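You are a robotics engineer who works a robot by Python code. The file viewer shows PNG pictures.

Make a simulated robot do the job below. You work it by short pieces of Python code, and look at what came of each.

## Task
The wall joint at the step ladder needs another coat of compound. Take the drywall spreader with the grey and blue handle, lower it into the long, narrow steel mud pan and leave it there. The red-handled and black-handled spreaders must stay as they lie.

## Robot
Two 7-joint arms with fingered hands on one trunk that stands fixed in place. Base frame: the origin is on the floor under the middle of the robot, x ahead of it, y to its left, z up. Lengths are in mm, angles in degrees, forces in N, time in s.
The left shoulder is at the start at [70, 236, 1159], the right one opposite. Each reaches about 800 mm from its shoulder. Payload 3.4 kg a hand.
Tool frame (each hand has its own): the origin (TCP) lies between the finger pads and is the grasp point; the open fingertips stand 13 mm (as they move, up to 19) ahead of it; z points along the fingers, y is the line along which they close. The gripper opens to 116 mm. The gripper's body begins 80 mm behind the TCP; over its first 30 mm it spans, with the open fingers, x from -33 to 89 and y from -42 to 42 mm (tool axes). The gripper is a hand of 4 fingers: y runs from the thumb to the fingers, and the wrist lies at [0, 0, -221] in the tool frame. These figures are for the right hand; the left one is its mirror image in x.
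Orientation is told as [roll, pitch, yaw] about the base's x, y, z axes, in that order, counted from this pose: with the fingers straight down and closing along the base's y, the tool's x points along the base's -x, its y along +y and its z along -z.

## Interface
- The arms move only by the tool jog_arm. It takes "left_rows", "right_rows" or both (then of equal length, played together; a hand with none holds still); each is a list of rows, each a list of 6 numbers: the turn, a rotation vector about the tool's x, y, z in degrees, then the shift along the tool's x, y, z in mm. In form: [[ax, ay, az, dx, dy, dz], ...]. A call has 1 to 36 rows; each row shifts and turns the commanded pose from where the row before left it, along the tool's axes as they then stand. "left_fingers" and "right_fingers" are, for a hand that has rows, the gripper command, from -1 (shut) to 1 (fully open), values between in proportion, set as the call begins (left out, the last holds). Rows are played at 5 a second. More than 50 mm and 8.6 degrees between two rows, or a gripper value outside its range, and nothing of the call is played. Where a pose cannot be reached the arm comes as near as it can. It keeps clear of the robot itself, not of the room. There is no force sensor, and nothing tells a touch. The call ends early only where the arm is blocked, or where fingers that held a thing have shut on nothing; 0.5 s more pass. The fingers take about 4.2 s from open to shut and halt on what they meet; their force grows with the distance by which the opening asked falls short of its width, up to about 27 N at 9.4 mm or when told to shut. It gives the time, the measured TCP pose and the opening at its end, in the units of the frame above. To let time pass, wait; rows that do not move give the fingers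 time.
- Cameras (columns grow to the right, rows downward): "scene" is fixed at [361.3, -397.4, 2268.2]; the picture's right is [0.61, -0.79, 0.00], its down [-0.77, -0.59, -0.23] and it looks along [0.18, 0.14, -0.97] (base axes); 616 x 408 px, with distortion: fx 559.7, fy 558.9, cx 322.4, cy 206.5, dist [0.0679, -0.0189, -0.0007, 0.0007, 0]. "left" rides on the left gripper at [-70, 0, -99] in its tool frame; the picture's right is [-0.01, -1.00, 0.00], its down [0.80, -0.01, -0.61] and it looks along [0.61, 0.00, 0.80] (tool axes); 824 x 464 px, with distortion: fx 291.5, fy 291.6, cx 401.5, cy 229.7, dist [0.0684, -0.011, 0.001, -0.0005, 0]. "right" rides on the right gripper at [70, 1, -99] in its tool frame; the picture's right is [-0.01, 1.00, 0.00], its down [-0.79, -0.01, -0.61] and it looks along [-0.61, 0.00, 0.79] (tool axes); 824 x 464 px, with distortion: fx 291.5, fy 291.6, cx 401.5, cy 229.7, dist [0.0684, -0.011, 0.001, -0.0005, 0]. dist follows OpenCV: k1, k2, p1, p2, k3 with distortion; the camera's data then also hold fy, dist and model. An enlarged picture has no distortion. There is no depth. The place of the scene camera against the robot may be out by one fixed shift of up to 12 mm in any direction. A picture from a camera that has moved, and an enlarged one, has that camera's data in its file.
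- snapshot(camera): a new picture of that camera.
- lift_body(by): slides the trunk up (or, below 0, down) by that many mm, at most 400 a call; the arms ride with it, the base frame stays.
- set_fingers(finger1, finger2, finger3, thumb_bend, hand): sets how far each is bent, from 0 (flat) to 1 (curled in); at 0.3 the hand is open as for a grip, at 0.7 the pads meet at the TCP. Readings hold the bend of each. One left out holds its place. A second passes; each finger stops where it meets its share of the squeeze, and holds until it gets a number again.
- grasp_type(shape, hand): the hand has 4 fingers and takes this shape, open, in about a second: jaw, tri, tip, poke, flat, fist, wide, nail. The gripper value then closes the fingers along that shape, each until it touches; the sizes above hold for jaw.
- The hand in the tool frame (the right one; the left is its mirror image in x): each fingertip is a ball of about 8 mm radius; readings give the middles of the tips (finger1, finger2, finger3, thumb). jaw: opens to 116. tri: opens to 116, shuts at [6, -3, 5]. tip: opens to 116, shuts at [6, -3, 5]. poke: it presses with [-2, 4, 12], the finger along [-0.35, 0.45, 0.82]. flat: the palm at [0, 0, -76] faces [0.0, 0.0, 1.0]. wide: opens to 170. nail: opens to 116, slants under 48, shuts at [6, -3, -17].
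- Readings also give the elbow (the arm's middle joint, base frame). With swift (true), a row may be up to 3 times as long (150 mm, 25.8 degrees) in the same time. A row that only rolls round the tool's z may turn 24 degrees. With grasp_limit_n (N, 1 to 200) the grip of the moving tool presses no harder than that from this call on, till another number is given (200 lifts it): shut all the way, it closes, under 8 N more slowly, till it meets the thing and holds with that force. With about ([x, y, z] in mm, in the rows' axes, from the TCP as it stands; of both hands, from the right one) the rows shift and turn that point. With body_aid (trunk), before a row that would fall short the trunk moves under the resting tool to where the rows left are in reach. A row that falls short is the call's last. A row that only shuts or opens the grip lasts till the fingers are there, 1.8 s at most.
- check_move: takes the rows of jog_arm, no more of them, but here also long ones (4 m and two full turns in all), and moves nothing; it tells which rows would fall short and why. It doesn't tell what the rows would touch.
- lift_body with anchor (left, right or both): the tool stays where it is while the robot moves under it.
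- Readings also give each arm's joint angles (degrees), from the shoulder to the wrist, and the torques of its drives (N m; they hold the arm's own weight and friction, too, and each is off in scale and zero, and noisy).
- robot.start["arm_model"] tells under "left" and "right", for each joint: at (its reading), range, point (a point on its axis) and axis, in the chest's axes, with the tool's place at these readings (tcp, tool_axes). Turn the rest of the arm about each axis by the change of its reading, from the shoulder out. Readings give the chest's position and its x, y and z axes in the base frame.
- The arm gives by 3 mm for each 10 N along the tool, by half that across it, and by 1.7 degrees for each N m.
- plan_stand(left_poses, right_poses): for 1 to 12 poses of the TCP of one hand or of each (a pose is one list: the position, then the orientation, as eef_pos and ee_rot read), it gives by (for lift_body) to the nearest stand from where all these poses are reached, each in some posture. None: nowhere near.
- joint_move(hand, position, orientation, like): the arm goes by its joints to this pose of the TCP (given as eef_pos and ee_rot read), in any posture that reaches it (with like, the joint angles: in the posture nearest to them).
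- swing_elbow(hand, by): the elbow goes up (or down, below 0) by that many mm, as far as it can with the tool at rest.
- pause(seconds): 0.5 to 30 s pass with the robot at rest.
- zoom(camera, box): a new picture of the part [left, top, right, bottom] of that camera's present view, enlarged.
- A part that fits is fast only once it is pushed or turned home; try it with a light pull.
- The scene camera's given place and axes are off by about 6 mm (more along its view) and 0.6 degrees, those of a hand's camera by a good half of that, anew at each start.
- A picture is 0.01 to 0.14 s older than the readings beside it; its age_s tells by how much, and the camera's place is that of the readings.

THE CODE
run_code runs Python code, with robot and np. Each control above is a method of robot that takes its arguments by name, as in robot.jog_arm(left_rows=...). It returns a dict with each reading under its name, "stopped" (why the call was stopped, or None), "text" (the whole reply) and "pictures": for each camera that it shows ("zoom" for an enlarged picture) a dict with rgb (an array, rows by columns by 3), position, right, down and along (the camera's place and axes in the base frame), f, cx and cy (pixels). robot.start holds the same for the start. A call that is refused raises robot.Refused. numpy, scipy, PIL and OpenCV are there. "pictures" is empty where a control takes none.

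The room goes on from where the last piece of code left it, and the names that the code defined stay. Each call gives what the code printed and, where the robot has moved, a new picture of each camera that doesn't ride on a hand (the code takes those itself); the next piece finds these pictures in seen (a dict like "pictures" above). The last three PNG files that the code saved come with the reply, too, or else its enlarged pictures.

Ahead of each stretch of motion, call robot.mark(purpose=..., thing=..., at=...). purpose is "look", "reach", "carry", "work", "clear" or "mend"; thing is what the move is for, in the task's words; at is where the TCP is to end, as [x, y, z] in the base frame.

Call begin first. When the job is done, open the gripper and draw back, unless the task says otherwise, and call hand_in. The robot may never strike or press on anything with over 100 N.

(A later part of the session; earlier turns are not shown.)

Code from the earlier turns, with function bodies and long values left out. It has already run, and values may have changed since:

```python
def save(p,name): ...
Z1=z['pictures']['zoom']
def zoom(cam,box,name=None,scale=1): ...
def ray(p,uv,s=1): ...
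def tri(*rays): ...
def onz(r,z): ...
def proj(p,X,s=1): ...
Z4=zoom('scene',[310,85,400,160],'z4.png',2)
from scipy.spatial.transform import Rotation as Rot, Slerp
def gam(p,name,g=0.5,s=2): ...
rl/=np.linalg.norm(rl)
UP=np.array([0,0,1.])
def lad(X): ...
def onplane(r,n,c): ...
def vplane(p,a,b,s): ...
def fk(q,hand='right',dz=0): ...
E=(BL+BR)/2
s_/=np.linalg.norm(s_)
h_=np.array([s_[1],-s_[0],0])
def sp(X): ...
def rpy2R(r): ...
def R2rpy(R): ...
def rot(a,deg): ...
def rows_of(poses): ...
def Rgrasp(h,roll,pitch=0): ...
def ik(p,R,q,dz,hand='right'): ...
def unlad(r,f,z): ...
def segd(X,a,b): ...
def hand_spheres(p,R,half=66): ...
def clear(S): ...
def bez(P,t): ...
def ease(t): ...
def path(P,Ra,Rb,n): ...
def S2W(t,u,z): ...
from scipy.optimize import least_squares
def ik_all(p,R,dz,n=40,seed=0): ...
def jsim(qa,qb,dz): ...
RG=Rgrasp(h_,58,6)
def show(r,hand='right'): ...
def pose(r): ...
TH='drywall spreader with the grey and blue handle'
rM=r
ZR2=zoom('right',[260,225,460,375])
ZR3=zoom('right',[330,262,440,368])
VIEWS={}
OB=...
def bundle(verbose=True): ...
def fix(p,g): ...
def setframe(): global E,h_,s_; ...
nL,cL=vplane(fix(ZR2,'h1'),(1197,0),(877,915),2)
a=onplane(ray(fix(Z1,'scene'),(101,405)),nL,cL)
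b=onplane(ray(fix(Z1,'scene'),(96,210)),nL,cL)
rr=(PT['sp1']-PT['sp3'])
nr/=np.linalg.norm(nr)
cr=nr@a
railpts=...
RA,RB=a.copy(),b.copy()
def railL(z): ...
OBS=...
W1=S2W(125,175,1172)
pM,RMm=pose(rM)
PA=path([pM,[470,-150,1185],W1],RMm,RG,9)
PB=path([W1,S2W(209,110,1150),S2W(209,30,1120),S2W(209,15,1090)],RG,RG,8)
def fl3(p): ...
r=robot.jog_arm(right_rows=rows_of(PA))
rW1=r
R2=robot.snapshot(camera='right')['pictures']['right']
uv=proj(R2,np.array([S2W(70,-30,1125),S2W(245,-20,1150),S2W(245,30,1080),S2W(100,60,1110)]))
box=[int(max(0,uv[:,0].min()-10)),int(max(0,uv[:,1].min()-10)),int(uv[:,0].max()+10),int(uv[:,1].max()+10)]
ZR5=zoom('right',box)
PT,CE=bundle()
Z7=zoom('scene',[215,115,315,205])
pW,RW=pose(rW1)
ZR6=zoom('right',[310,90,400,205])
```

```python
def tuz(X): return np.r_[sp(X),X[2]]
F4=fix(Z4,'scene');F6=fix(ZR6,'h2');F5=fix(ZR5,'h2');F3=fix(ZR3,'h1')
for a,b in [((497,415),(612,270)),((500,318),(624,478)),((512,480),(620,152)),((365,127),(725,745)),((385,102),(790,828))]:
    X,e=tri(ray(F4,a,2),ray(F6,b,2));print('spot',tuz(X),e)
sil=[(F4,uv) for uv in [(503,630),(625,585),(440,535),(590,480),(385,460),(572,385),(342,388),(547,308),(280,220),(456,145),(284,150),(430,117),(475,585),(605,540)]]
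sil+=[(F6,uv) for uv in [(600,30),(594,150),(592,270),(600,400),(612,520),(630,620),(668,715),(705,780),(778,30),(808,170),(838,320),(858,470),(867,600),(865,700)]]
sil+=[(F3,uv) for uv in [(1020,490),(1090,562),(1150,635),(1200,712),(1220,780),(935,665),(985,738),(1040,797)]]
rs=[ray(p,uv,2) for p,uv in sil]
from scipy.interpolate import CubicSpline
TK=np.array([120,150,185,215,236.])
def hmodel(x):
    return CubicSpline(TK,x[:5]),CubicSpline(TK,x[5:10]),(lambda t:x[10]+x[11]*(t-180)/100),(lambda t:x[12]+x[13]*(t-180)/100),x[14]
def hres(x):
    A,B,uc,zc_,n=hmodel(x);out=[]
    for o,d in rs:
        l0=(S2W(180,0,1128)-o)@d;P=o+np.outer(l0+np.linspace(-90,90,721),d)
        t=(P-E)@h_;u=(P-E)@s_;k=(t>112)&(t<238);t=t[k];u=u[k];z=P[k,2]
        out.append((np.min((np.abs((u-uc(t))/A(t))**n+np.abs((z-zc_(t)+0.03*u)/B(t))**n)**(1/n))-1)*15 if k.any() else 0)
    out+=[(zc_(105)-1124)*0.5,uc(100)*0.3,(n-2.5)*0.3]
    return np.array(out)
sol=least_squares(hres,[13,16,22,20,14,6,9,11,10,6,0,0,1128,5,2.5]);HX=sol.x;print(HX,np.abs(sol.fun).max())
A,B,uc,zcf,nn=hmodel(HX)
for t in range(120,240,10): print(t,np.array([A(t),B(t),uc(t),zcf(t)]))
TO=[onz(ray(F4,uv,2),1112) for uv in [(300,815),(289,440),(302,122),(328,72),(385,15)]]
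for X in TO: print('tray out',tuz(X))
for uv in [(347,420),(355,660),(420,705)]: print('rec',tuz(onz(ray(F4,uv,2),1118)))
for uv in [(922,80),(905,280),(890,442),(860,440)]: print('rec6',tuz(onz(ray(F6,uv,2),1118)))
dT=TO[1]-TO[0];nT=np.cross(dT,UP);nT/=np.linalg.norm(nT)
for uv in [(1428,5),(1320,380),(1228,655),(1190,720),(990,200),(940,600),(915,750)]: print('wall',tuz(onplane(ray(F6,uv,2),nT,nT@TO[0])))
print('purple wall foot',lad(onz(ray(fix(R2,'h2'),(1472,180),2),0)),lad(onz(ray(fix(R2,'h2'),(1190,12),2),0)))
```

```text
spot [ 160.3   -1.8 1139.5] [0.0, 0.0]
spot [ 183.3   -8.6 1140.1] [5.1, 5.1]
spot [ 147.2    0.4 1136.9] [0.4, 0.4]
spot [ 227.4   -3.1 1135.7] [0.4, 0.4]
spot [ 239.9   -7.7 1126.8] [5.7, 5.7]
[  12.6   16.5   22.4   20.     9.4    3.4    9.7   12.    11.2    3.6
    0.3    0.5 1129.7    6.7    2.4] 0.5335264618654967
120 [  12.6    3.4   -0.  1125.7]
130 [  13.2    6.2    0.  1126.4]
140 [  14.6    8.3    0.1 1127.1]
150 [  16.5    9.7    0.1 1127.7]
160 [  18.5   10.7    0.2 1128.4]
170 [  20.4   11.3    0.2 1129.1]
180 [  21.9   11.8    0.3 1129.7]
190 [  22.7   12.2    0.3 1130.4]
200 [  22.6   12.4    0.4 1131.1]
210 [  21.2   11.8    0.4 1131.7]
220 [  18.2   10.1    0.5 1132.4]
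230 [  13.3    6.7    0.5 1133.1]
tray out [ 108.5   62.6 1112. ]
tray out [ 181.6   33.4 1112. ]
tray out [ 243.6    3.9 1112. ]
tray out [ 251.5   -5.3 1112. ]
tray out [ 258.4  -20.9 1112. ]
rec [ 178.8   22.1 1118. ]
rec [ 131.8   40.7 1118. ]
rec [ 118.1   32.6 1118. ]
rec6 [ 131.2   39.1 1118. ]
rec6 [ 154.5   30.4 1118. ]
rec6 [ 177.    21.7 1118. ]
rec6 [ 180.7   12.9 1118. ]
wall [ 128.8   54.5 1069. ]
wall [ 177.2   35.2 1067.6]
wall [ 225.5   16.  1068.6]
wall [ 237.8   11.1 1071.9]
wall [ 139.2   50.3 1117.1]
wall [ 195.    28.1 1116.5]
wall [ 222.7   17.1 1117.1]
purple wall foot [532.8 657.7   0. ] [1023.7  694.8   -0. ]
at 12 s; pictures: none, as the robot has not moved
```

```python
FR2=fix(R2,'h2');F7=fix(Z7,'scene')
for n,a,b in [('PIP',(358,520),(670,445)),('DIP',(425,395),(797,392)),('tip',(440,352),(872,360))]:
    X=onplane(ray(FR2,a,2),RW[:,0],RW[:,0]@pW+19);X2,e=tri(ray(FR2,a,2),ray(F7,b,2));print(n,RW.T@(X-pW),RW.T@(X2-pW),e)
RH=Rgrasp(h_,48,1)
tipc=np.array([0,-66,5.])
def tcp_for_tip(X,R): return X-R@tipc
HOOK=tcp_for_tip(S2W(196,-31,1141),RH)
tip0=pW+RW@tipc;print(tuz(tip0))
n=14
TP=[bez([tip0,S2W(196,85,1220),S2W(196,-5,1185),S2W(196,-31,1141)],ease(i/n)) for i in range(n+1)]
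sl=Slerp([0,1],Rot.from_matrix([RW,RH]))
PB=[(tcp_for_tip(X,sl(min(1,ease(i/n)*1.15)).as_matrix()),sl(min(1,ease(i/n)*1.15)).as_matrix()) for i,X in enumerate(TP)]
for p,R in PB: print(tuz(p),'upper',tuz(p+R@[19,-66,5]),'lower',tuz(p+R@[19,66,5]),'cam',tuz(p+R@[75,0,-95]),clear(hand_spheres(p,R)))
print(robot.check_move(right_rows=rows_of(PB))['text'])
```

```text
PIP [ 19.  -50.9 -45.1] [ 16.2 -54.6 -41.1] [0.7, 0.7]
DIP [ 19.  -58.1 -15.5] [ 16.3 -61.8 -10.3] [0.4, 0.4]
tip [ 19.  -63.1  -0.3] [ 16.2 -67.7   6.8] [0.8, 0.8]
[ 125.9  136.5 1227.1]
[ 125.4  175.3 1173.5] upper [ 107.   134.7 1226. ] lower [ 107.   203.8 1113.6] cam [  40.4  248.7 1218.6] (43, 'finger', 'rail0')
[ 132.9  169.8 1172.9] upper [ 114.6  128.9 1225.2] lower [ 114.6  198.8 1113.2] cam [  48.3  243.1 1218.8] (47, 'finger', 'rail0')
[ 142.7  161.5 1171.6] upper [ 124.4  120.1 1223.5] lower [ 124.3  191.2 1112.4] cam [  58.6  234.7 1218.6] (53, 'finger', 'rail0')
[ 153.4  150.4 1169.5] upper [ 135.   108.4 1220.9] lower [ 134.9  181.1 1110.7] cam [  69.9  223.4 1217.8] (62, 'finger', 'rail0')
[ 163.9  136.8 1166.2] upper [ 145.5   94.1 1216.9] lower [ 145.3  168.6 1108. ] cam [  81.1  209.6 1216.1] (66, 'finger', 'rail0')
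[ 173.2  121.3 1161.6] upper [ 154.8   77.8 1211.7] lower [ 154.6  154.2 1104.1] cam [  91.2  193.8 1213.2] (71, 'cam', 'rail0')
[ 181.   104.5 1155.7] upper [ 162.5   60.2 1205.1] lower [ 162.2  138.7 1098.9] cam [  99.8  176.6 1209.2] (61, 'cam', 'rail0')
[ 186.8   87.4 1148.6] upper [ 168.3   42.3 1197.3] lower [ 168.   122.8 1092.6] cam [ 106.5  159.1 1204. ] (53, 'cam', 'rail0')
[ 190.9   70.9 1140.6] upper [ 172.3   25.  1188.5] lower [ 172.   107.5 1085.5] cam [ 111.5  142.1 1197.8] (48, 'cam', 'rail0')
[ 193.5   55.9 1132.1] upper [ 174.8    9.3 1179.2] lower [ 174.6   93.7 1077.7] cam [ 115.   126.7 1191.1] (47, 'cam', 'rail0')
[ 194.9   43.2 1123.4] upper [ 176.1   -4.1 1169.7] lower [ 176.    82.1 1069.8] cam [ 117.2  113.5 1184. ] (48, 'cam', 'rail0')
[ 195.6   33.2 1115. ] upper [ 176.7  -14.8 1160.7] lower [ 176.7   73.  1062.1] cam [ 118.7  102.9 1177.1] (51, 'cam', 'rail0')
[ 195.9   25.4 1107. ] upper [ 177.   -22.7 1152.5] lower [ 177.    65.6 1054.4] cam [ 119.2   95.  1169.7] (55, 'cam', 'rail0')
[ 195.9   20.1 1100.2] upper [ 177.   -28.1 1145.7] lower [ 177.    60.3 1047.6] cam [ 119.3   89.7 1162.9] (59, 'cam', 'rail0')
[ 195.9   16.9 1095.3] upper [ 177.   -31.2 1140.8] lower [ 177.    57.1 1042.7] cam [ 119.3   86.5 1158. ] (62, 'cam', 'rail0')
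every row is in reach
right fingertips at the last pose, as now bent (base frame): [[692.0, -111.0, 1042.0], [710.0, -78.0, 1042.0], [788.0, -121.0, 1140.0], [770.0, -154.0, 1140.0]]
at 12 s; pictures: scene
```

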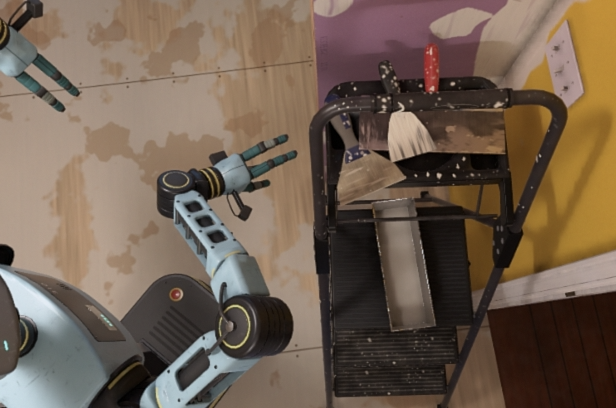

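```python
RH=rot(-s_,2.5)@Rgrasp(h_,47,0)
n=13
TP=[bez([tip0,S2W(196,85,1220),S2W(196,-8,1188),S2W(196,-28,1144.5)],ease(i/n)) for i in range(n+1)]
sl=Slerp([0,1],Rot.from_matrix([RW,RH]))
PB=[(tcp_for_tip(X,sl(min(1,ease(i/n)*1.15)).as_matrix()),sl(min(1,ease(i/n)*1.15)).as_matrix()) for i,X in enumerate(TP)]
PB[0]=PA[-1]   # rows go on from the commanded pose
print('cmd vs measured',PA[-1][0],pW,R2rpy(PA[-1][1]),R2rpy(RW))
c=robot.check_move(right_rows=rows_of(PB))['text'];print(c)
print('wanted tips',[PB[-1][0]+RH@np.array(t) for t in rW1['right_fingertips']])
print('from measured',robot.check_move(right_rows=rows_of([(pW,RW)]+PB[1:]))['text'])
print(robot.check_move(right_rows=[[0]*6])['text'],[pW+RW@np.array(t) for t in rW1['right_fingertips']],[PA[-1][0]+PA[-1][1]@np.array(t) for t in rW1['right_fingertips']])
```

```text
cmd vs measured [ 564.6  -99.1 1172. ] [ 564.   -98.4 1173.5] [-58.1  -3.2  66.3] [-58.6  -3.3  66.3]
every row is in reach
right fingertips at the last pose, as now bent (base frame): [[690.0, -105.0, 1049.0], [709.0, -71.0, 1051.0], [785.0, -119.0, 1148.0], [766.0, -152.0, 1146.0]]
wanted tips [array([ 689.9, -105.1, 1047.6]), array([ 708.8,  -71.2, 1049.3]), array([ 785.1, -119.1, 1145. ]), array([ 766.6, -152.1, 1143.7])]
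from measured every row is in reach
right fingertips at the last pose, as now bent (base frame): [[690.0, -105.0, 1046.0], [708.0, -72.0, 1048.0], [785.0, -119.0, 1144.0], [767.0, -153.0, 1143.0]]
every row is in reach
right fingertips at the last pose, as now bent (base frame): [[530.0, -101.0, 1113.0], [545.0, -66.0, 1116.0], [606.0, -100.0, 1228.0], [591.0, -135.0, 1226.0]] [array([ 529.9, -101. , 1113.9]), array([ 545.5,  -65.6, 1116.1]), array([ 605.7,  -99.7, 1227.9]), array([ 590.4, -134.2, 1226.1])] [array([ 530. , -101.6, 1112.7]), array([ 545.6,  -66.2, 1114.8]), array([ 606.8, -100.5, 1226.1]), array([ 591.5, -135. , 1224.3])]
at 12 s; pictures: scene
```

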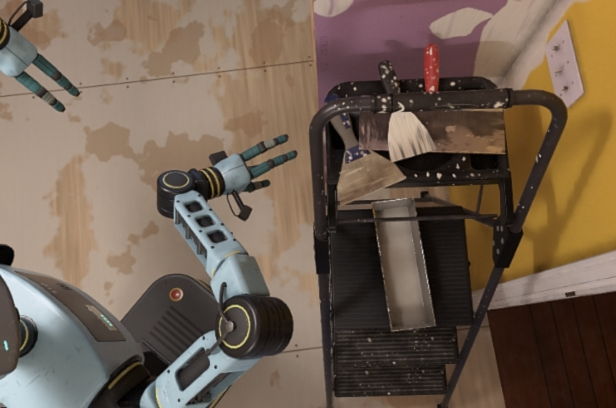

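```python
PB=[(pW,RW)]+[(p+[0,0,0.7],R) for p,R in PB[1:]]
robot.mark(purpose='reach',thing=TH,at=fl3(PB[-1][0]))
r=robot.jog_arm(right_rows=rows_of(PB));show(r);rH=r
def tips(r):
    p,R=pose(r);return [p+R@np.array(t) for t in r['right_fingertips']]
print([tuz(t) for t in tips(r)])
R3=robot.snapshot(camera='right')['pictures']['right'];gam(R3,'r3.png',0.7)
Z8=zoom('scene',[290,90,440,220]);gam(Z8,'z8.png',0.65)
```

```text
stopped None t 14.7
  eef_pos [735.6, -109.4, 1099.5]
  ee_rot [-46.7, -2.4, 60.8]
  grip_width 115.6
  bend [0.3, 0.3, 0.3, 0.3]
  fingertips [[19.5, 65.7, 4.7], [-19.3, 65.7, 4.8], [-18.7, -65.8, 5.2], [19.1, -66.0, 4.9]]
  joint angles [99.7, 0.6, -114.8, 45.2, -112.4, 66.5, 84.9]
  joint torques [14.22, 1.18, 3.41, -2.37, -0.56, -0.12, 0.02]
  elbow [340.8, -213.5, 1292.0]
  chest [4.6, 1.1, 1260.3]
[array([ 181.9,   61.6, 1047.7]), array([ 220.7,   61.5, 1049.2]), array([ 215.9,  -29. , 1144.6]), array([ 178.1,  -28.8, 1143.3])]
at 15 s; pictures: scene, r3.png, z8.png
```

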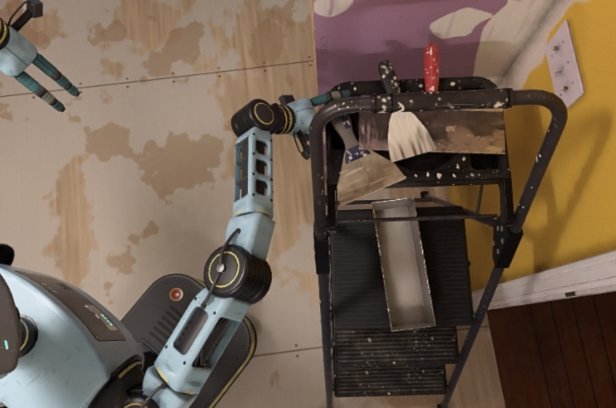

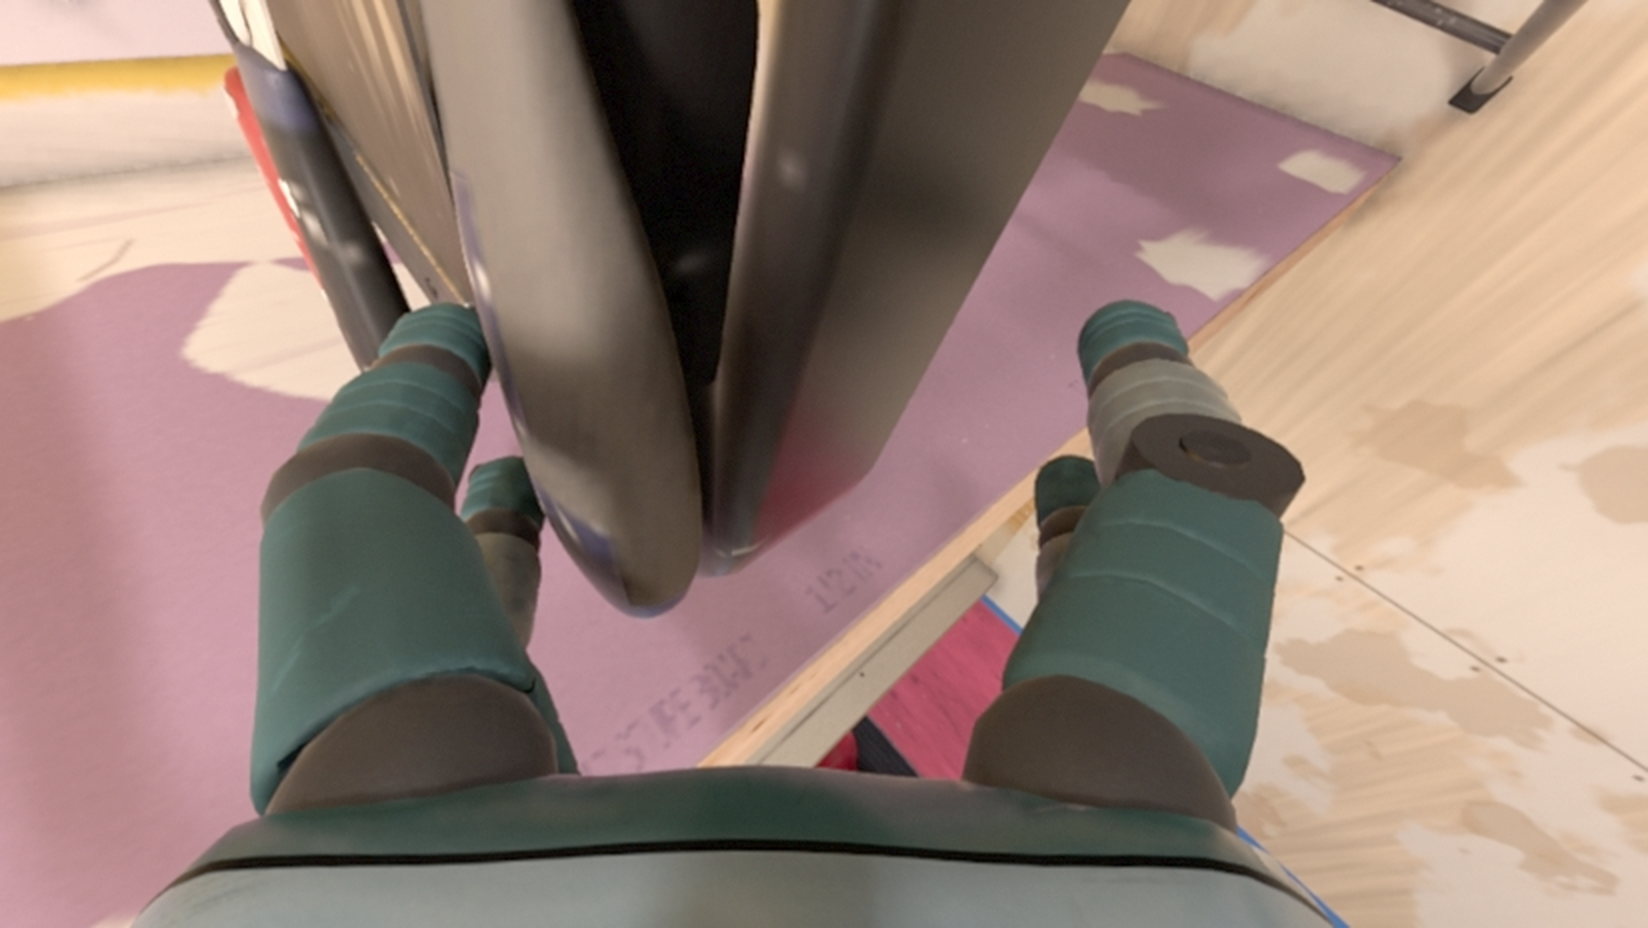

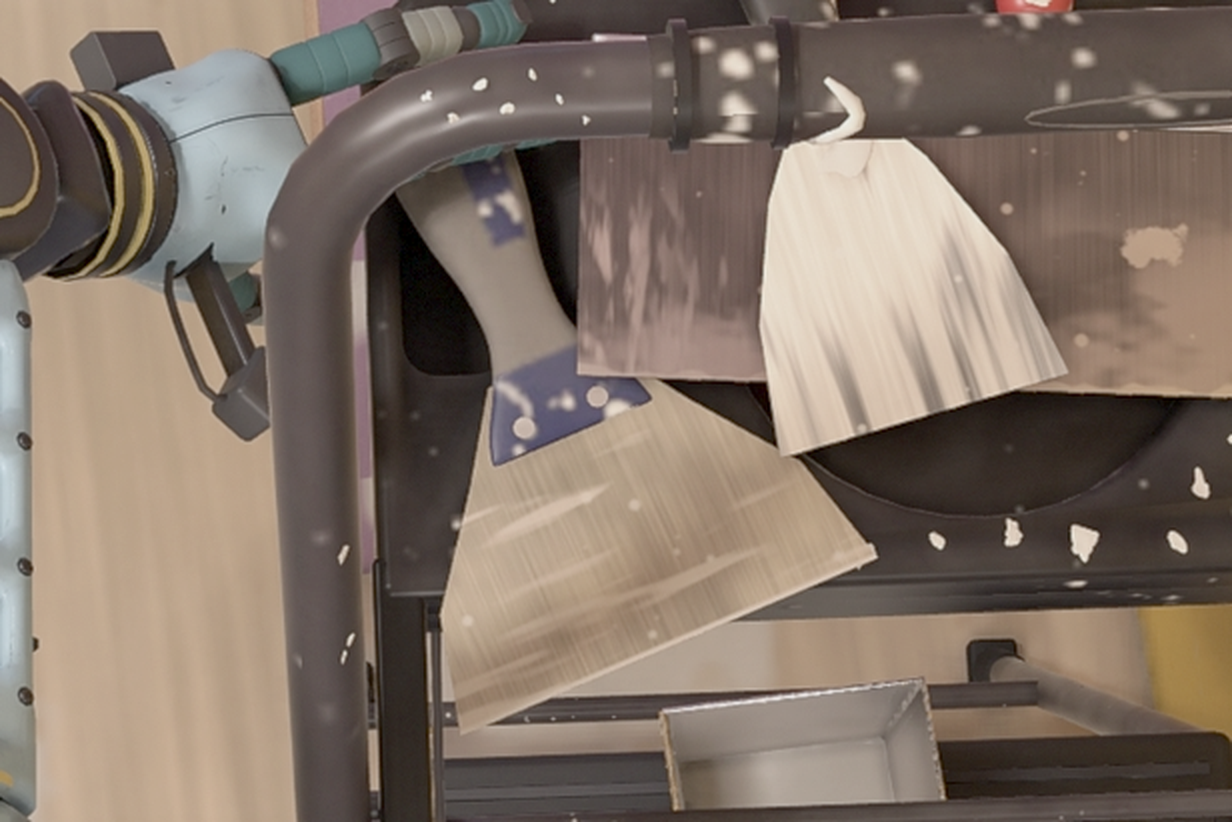

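```python
p,R=pose(rH);piv=S2W(10,-20,1118)
n=10;PD=[]
for i in range(n+1):
    Q=rot(UP,15.3*ease(i/n));PD.append((piv+Q@(p-piv)-UP*1.8*min(1,i/2),Q@R))
print([clear(hand_spheres(*x)) for x in PD[::3]],tuz(PD[-1][0]+PD[-1][1]@[19,-66,5]))
c=robot.check_move(right_rows=rows_of(PD))['text'];print(c)
if c.startswith('every'):
    robot.mark(purpose='work',thing=TH,at=fl3(PD[-1][0]))
    r=robot.jog_arm(right_rows=rows_of(PD));show(r);rD=r
    print([tuz(t) for t in tips(r)])
    R4=robot.snapshot(camera='right')['pictures']['right'];gam(R4,'r4.png',0.7)
    Z9=zoom('scene',[290,90,440,220]);gam(Z9,'z9.png',0.65)
```

```text
[(62, 'cam', 'rail0'), (55, 'cam', 'rail0'), (42, 'cam', 'rail0'), (32, 'cam', 'rail0')] [ 174.6   15.8 1141.5]
every row is in reach
right fingertips at the last pose, as now bent (base frame): [[639.0, -109.0, 1045.0], [648.0, -72.0, 1047.0], [735.0, -97.0, 1143.0], [726.0, -134.0, 1141.0]]
stopped None t 17.2
  eef_pos [682.6, -102.2, 1098.3]
  ee_rot [-46.9, -2.4, 76.2]
  grip_width 115.2
  bend [0.3, 0.3, 0.3, 0.31]
  fingertips [[19.5, 65.7, 4.7], [-19.3, 65.7, 4.8], [-19.8, -66.2, 4.4], [18.7, -65.5, 4.1]]
  joint angles [108.4, 17.4, -117.9, 79.6, -117.9, 60.6, 90.5]
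  joint torques [12.44, 0.72, 4.9, -1.6, -0.09, 0.11, 0.0]
  elbow [328.6, -294.2, 1328.6]
  chest [4.3, 0.8, 1260.5]
[array([ 152. ,  105.2, 1046.3]), array([ 189.5,  115.3, 1047.9]), array([ 209.7,   27.7, 1144.4]), array([ 172.4,   18.3, 1142.5])]
at 17 s; pictures: scene, r4.png, z9.png
```

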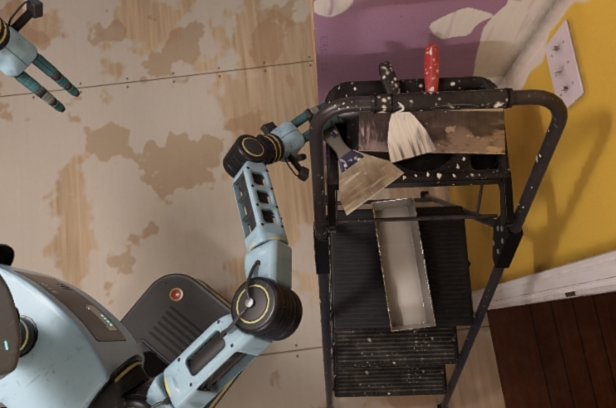

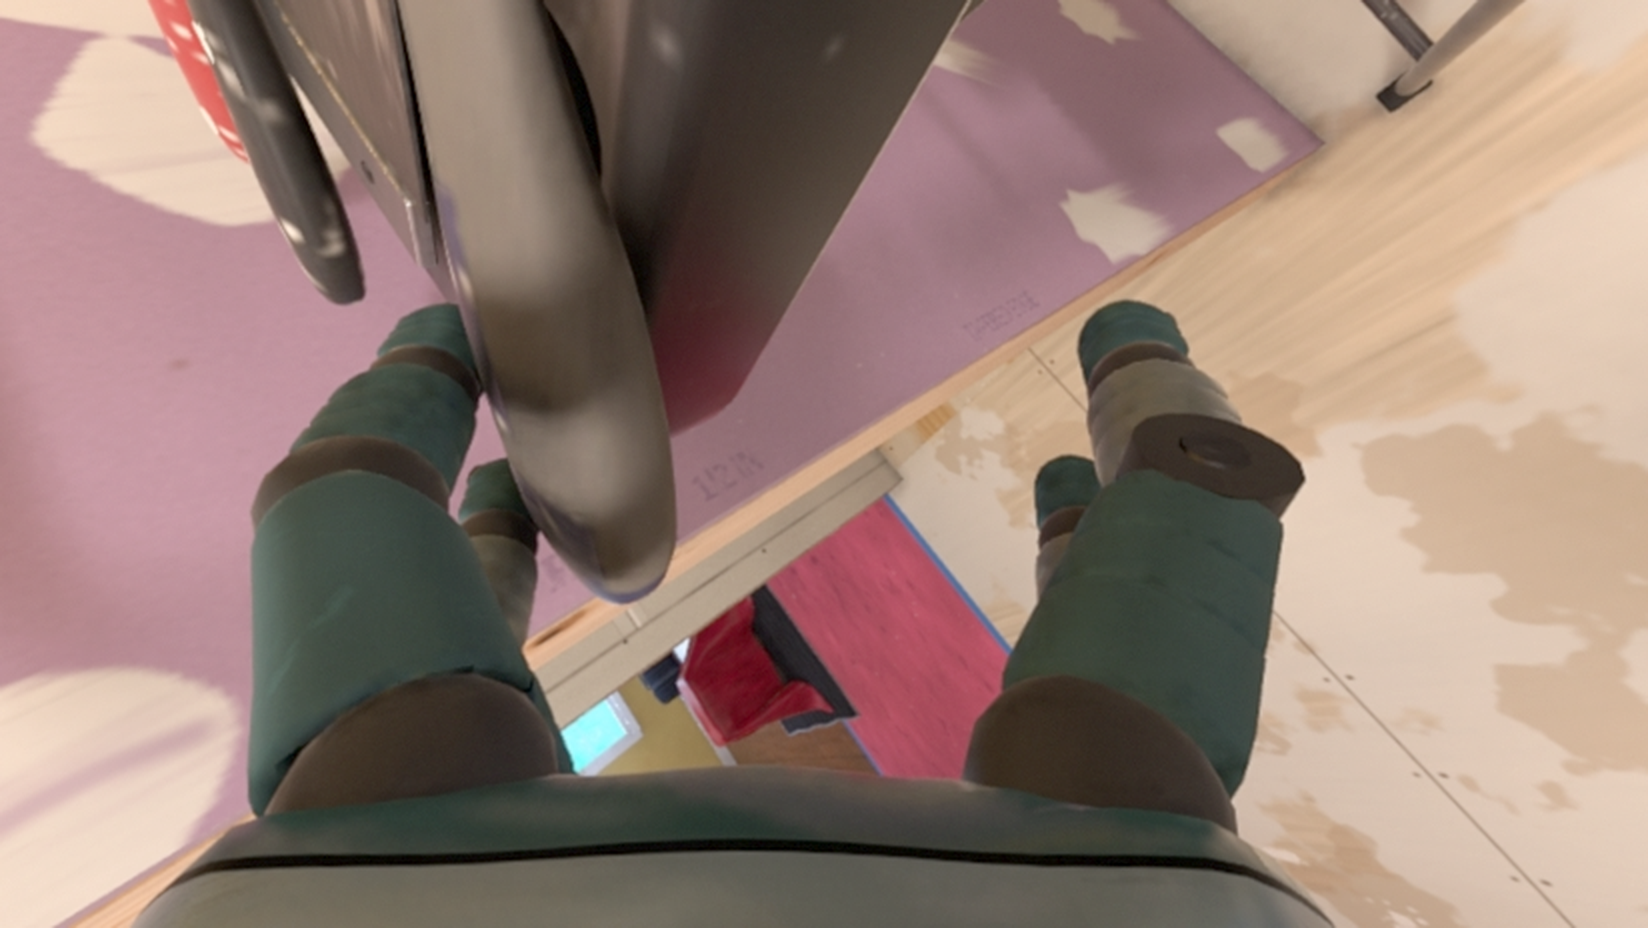

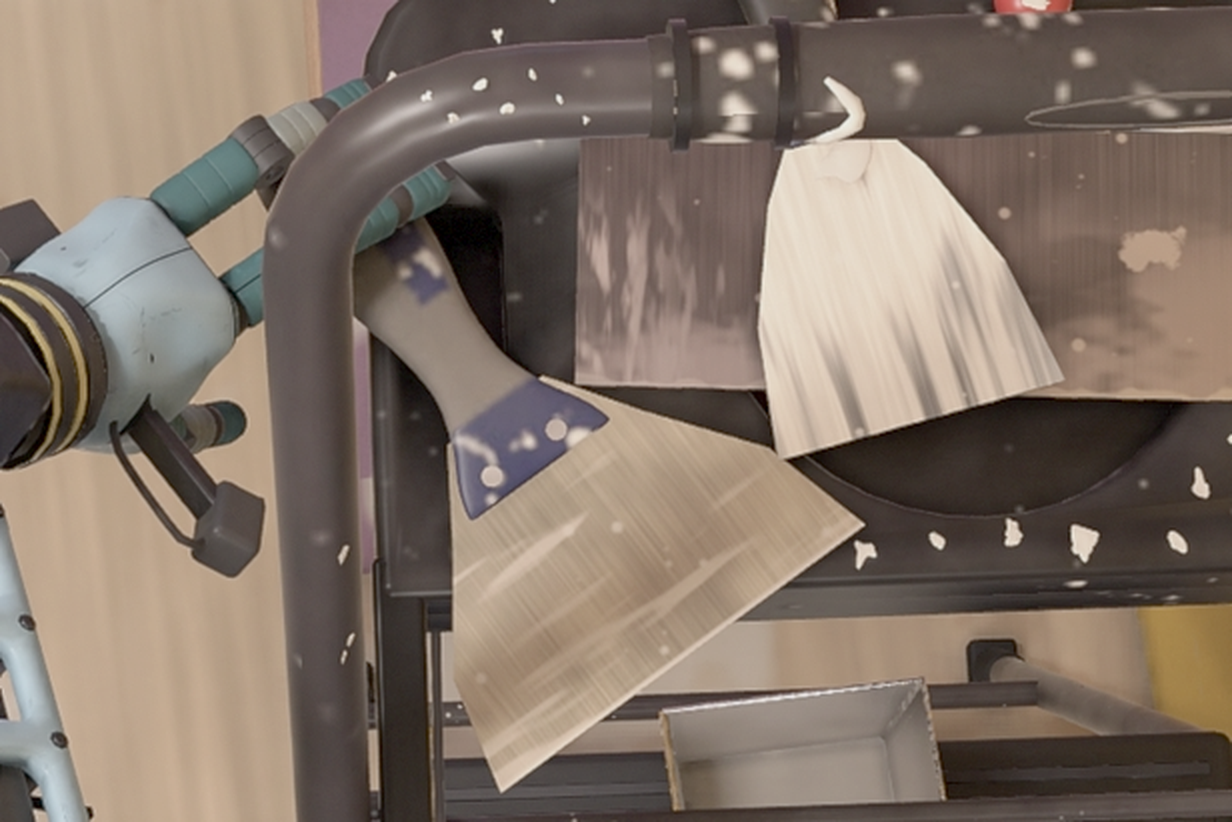

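```python
# spreader model in its first (t,u,z) coordinates
B0=np.stack([h_,s_,UP],1);O0=np.array([E[0],E[1],0.])
MOD={k:tuz(PT[k]) for k in('bladeL','bladeR','frivL','frivR','ferL','ferR','blsp1','blsp2')}
C0=np.array([120,0,1125.])
def sp_pose(x): # model -> world
    Q=B0@Rot.from_rotvec(np.radians(x[:3])).as_matrix();return Q,O0+B0@(C0+x[3:])-Q@C0
def silres(Q,T,rays_):
    out=[]
    for o,d in rays_:
        o=Q.T@(o-T);d=Q.T@d;l0=(np.array([180,0,1128.])-o)@d;P=o+np.outer(l0+np.linspace(-90,90,721),d)
        k=(P[:,0]>112)&(P[:,0]<238);t,u,z=P[k].T
        out.append((np.min((np.abs((u-uc(t))/A(t))**nn+np.abs((z-zcf(t)+0.03*u)/B(t))**nn)**(1/nn))-1)*15)
    return np.array(out)
def ptres(Q,T,obs): return np.concatenate([np.cross(Q@MOD[k]+T-o,d) for k,(o,d) in obs])
F9=fix(Z9,'scene');FR4=fix(R4,'mount');FR3=fix(R3,'mount')
print('check before drag',silres(*sp_pose(np.zeros(6)),[ray(FR3,uv,2) for uv in [(457,220),(490,350),(530,480),(640,235),(680,350),(701,500)]]))
obs=[(k,ray(F9,uv,2)) for k,uv in dict(bladeL=(501,792),bladeR=(865,524),frivL=(491,476),frivR=(556,429),ferL=(472,519),ferR=(610,419),blsp1=(617,527),blsp2=(664,650)).items()]
sr=[ray(FR4,uv,2) for uv in [(440,220),(476,360),(520,485),(615,225),(655,350),(676,500)]]
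sol=least_squares(lambda x:np.r_[ptres(*sp_pose(x),obs),silres(*sp_pose(x),sr),x[:2]/2],[0,0,14,0,25,0.],diff_step=None);print(sol.x,sol.fun[-8:])
Q1,T1=sp_pose(sol.x)
h1=Q1[:,0].copy();h1[2]=0;h1/=np.linalg.norm(h1);s1=np.cross(UP,h1)
def hc(t,Q=None,T=None): return (Q1 if Q is None else Q)@np.array([t,uc(t),zcf(t)])+(T1 if T is None else T)
nT=nT*np.sign(nT@s_)
for t in (160,170,175,180,190,210): print(t,hc(t),'outside tray by',round(nT@(hc(t)-TO[0]),1))
```

```text
check before drag [ 0.4  0.2  0.1 -0.4  0.9 -0.2]
[-1.4  0.  13.  -8.4 24.6 -0.5] [ 0.1  0.2  0.1  0.1  0.7 -0.2 -0.7  0. ]
160 [ 699.9 -145.1 1127.8] outside tray by -11.2
170 [ 702.6 -135.5 1128.4] outside tray by -5.4
175 [ 704.  -130.7 1128.7] outside tray by -2.6
180 [ 705.3 -125.9 1129. ] outside tray by 0.3
190 [ 708.  -116.3 1129.7] outside tray by 6.1
210 [ 713.5  -97.  1130.9] outside tray by 17.5
at 17 s; pictures: none, as the robot has not moved
```

```python
p,R=pose(rD);piv=S2W(5,-35,1118);da=2.6
PD2=[(piv+rot(UP,a)@(p-piv)-UP*(0.5 if a else 0),rot(UP,a)@R) for a in (0,da*0.4,da*0.8,da)]
Q2=rot(UP,da)@Q1;T2=piv+rot(UP,da)@(T1-piv)
h2=rot(UP,da)@h1;s2=np.cross(UP,h2)
RGp=rot(-s2,3.3)@Rgrasp(h2,63,0)
cen=hc(195,Q2,T2);G=cen-8*RGp[:,2]
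PG=path([PD2[-1][0],G],PD2[-1][1],RGp,6)
PP=PD2+PG[1:]
print([clear(hand_spheres(*x)) for x in PP[::2]])
for Y,z in((66,5),(40,11),(28,10.5),(21,9)): print('lower tip outside',[round(nT@(G+RGp@[x,Y,z]-TO[0])-8,1) for x in(19,-19)])
c=robot.check_move(right_rows=rows_of(PP))['text'];print(c)
if c.startswith('every') and min(clear(hand_spheres(*x))[0] for x in PP)>15:
    robot.mark(purpose='reach',thing=TH,at=fl3(G))
    r=robot.jog_arm(right_rows=rows_of(PP));show(r);rG=r;print(G,R2rpy(RGp))
    R5=robot.snapshot(camera='right')['pictures']['right'];gam(R5,'r5.png',0.7)
    Z10=zoom('scene',[290,90,440,220]);gam(Z10,'z10.png',0.65)
```

```text
[(28, 'cam', 'rail0'), (24, 'cam', 'rail0'), (22, 'cam', 'rail0'), (21, 'cam', 'rail0'), (20, 'cam', 'rail0')]
lower tip outside [np.float64(23.5), np.float64(46.5)]
lower tip outside [np.float64(9.2), np.float64(32.2)]
lower tip outside [np.float64(4.8), np.float64(27.8)]
lower tip outside [np.float64(3.1), np.float64(26.1)]
every row is in reach
right fingertips at the last pose, as now bent (base frame): [[666.0, -118.0, 1071.0], [675.0, -81.0, 1073.0], [731.0, -102.0, 1191.0], [722.0, -139.0, 1188.0]]
stopped None t 19.6
  eef_pos [696.3, -110.2, 1131.6]
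  ee_rot [-62.7, -3.4, 76.6]
  grip_width 115.3
  bend [0.3, 0.3, 0.3, 0.31]
  fingertips [[19.5, 65.7, 4.7], [-19.3, 65.7, 4.8], [-19.8, -66.2, 4.4], [18.7, -65.5, 4.1]]
  joint angles [110.9, 18.3, -122.1, 86.6, -137.0, 62.5, 106.4]
  joint torques [12.53, 0.11, 5.38, -2.65, -0.62, 0.22, -0.04]
  elbow [326.2, -296.0, 1340.8]
  chest [4.3, 0.7, 1260.0]
[ 693.6 -109.3 1133.6] [-63.   -3.3  76.5]
at 20 s; pictures: scene, r5.png, z10.png
```

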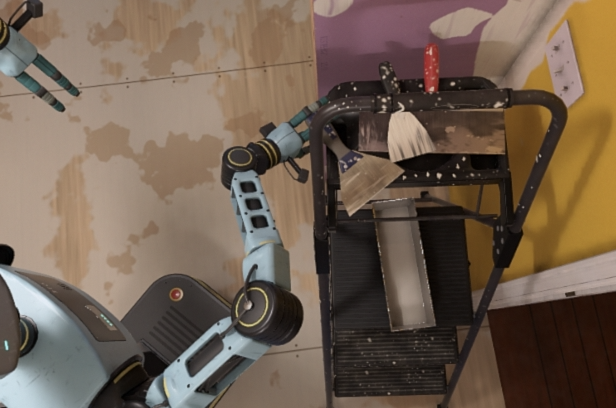

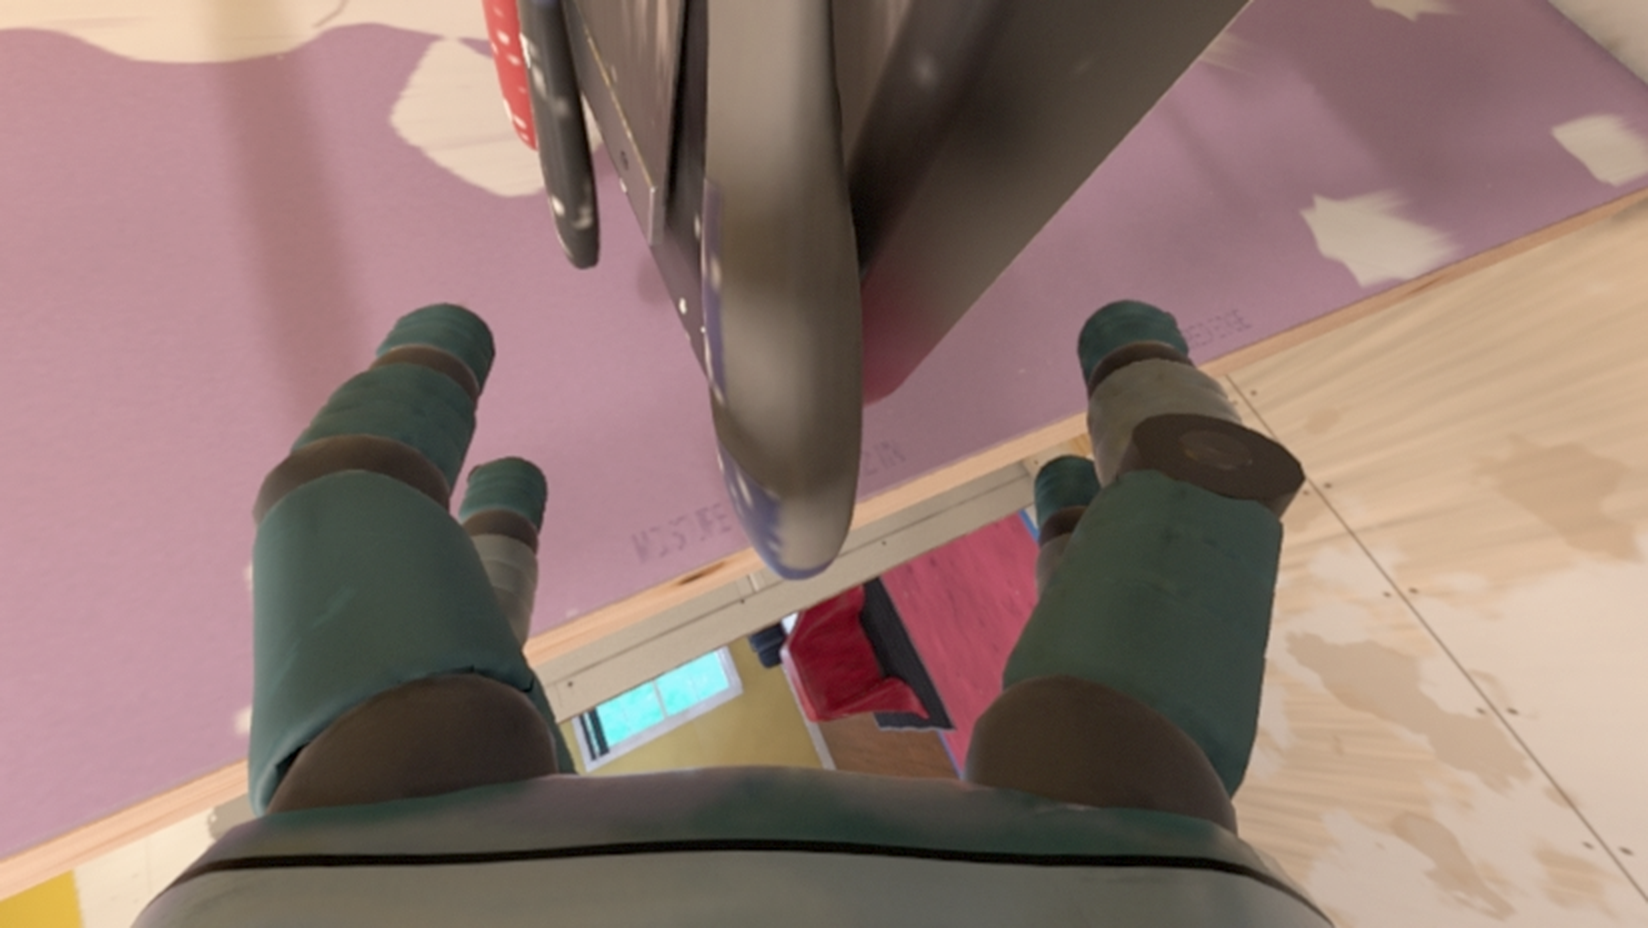

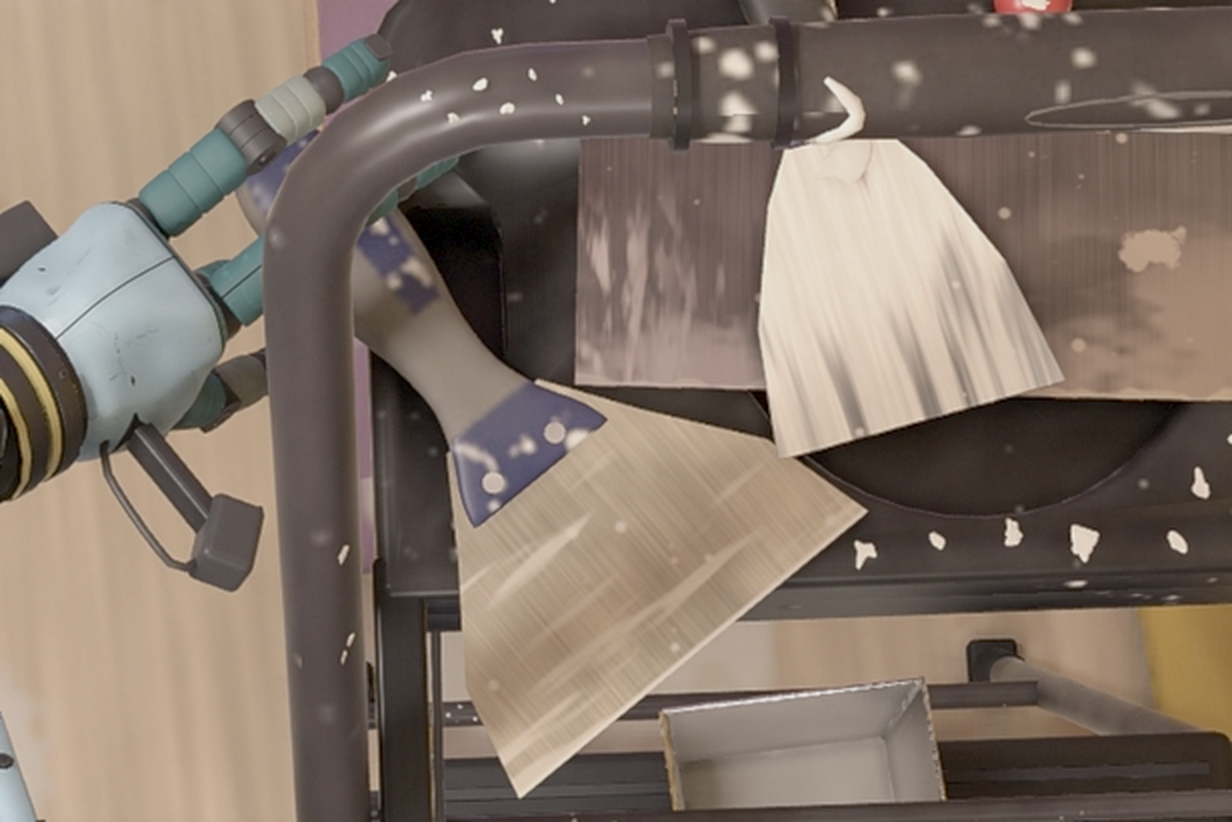

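```python
F10=fix(Z10,'scene');FR5=fix(R5,'mount')
obs=[(k,ray(F10,uv,2)) for k,uv in dict(bladeL=(520,798),bladeR=(868,512),frivL=(493,482),frivR=(555,432),ferL=(476,526),ferR=(608,419),blsp1=(621,527),blsp2=(674,647)).items()]
sr=[ray(FR5,uv,2) for uv in [(703,200),(705,350),(724,480),(851,200),(862,350),(857,490)]]
sol=least_squares(lambda x:np.r_[ptres(*sp_pose(x),obs),silres(*sp_pose(x),sr),x[:2]/2],[0,0,15,-8,28,0.]);print(sol.x,sol.fun[-8:])
Q2,T2=sp_pose(sol.x);p,R=pose(rG)
for t in (176,195,214): print(t,R.T@(hc(t,Q2,T2)-p))
for Y,z in((40,11),(28,10.5),(21,9)): print('lower tip outside',[round(nT@(p+R@[x,Y,z]-TO[0])-8,1) for x in(19,-19)])
print(R.T@nT)
```

```text
[ -1.6  -0.6  16.1 -10.3  26.9  -0.1] [ 0.3  0.3  0.3  0.6  0.5  0.3 -0.8 -0.3]
176 [18.4 -2.2  6.1]
195 [-0.6 -2.3  5.7]
214 [-19.6  -2.4   5.3]
lower tip outside [np.float64(6.9), np.float64(30.0)]
lower tip outside [np.float64(2.5), np.float64(25.5)]
lower tip outside [np.float64(0.8), np.float64(23.8)]
[-0.6  0.4 -0.7]
at 20 s; pictures: none, as the robot has not moved
```

```python
d=np.array([-1.5,-2.0,-2.8])
robot.mark(purpose='reach',thing=TH,at=fl3(p+R@d))
r=robot.jog_arm(right_rows=[[0,0,0,*fl3(d/2)]]*2+[[0]*6]*13,right_fingers=-1);show(r);rC=r
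R6=robot.snapshot(camera='right');print(R6.get('right_grip_width'),R6.get('right_fingertips'));R6=R6['pictures']['right'];gam(R6,'r6.png',0.7)
Z11=zoom('scene',[290,90,440,220]);gam(Z11,'z11.png',0.65)
```

```text
stopped None t 23.1
  eef_pos [694.9, -107.9, 1136.1]
  ee_rot [-62.7, -3.2, 76.6]
  grip_width 21.4
  bend [0.6, 0.6, 0.64, 0.63]
  fingertips [[18.9, 22.3, 4.8], [-18.6, 22.1, 4.6], [-18.8, -17.2, 6.0], [19.2, -18.9, 5.4]]
  joint angles [111.3, 18.3, -121.8, 86.7, -136.6, 62.9, 106.0]
  joint torques [12.23, -0.01, 5.28, -2.38, -0.48, 0.19, 0.01]
  elbow [326.8, -299.7, 1343.5]
  chest [4.1, 0.8, 1260.0]
None None
at 23 s; pictures: scene, r6.png, z11.png
```

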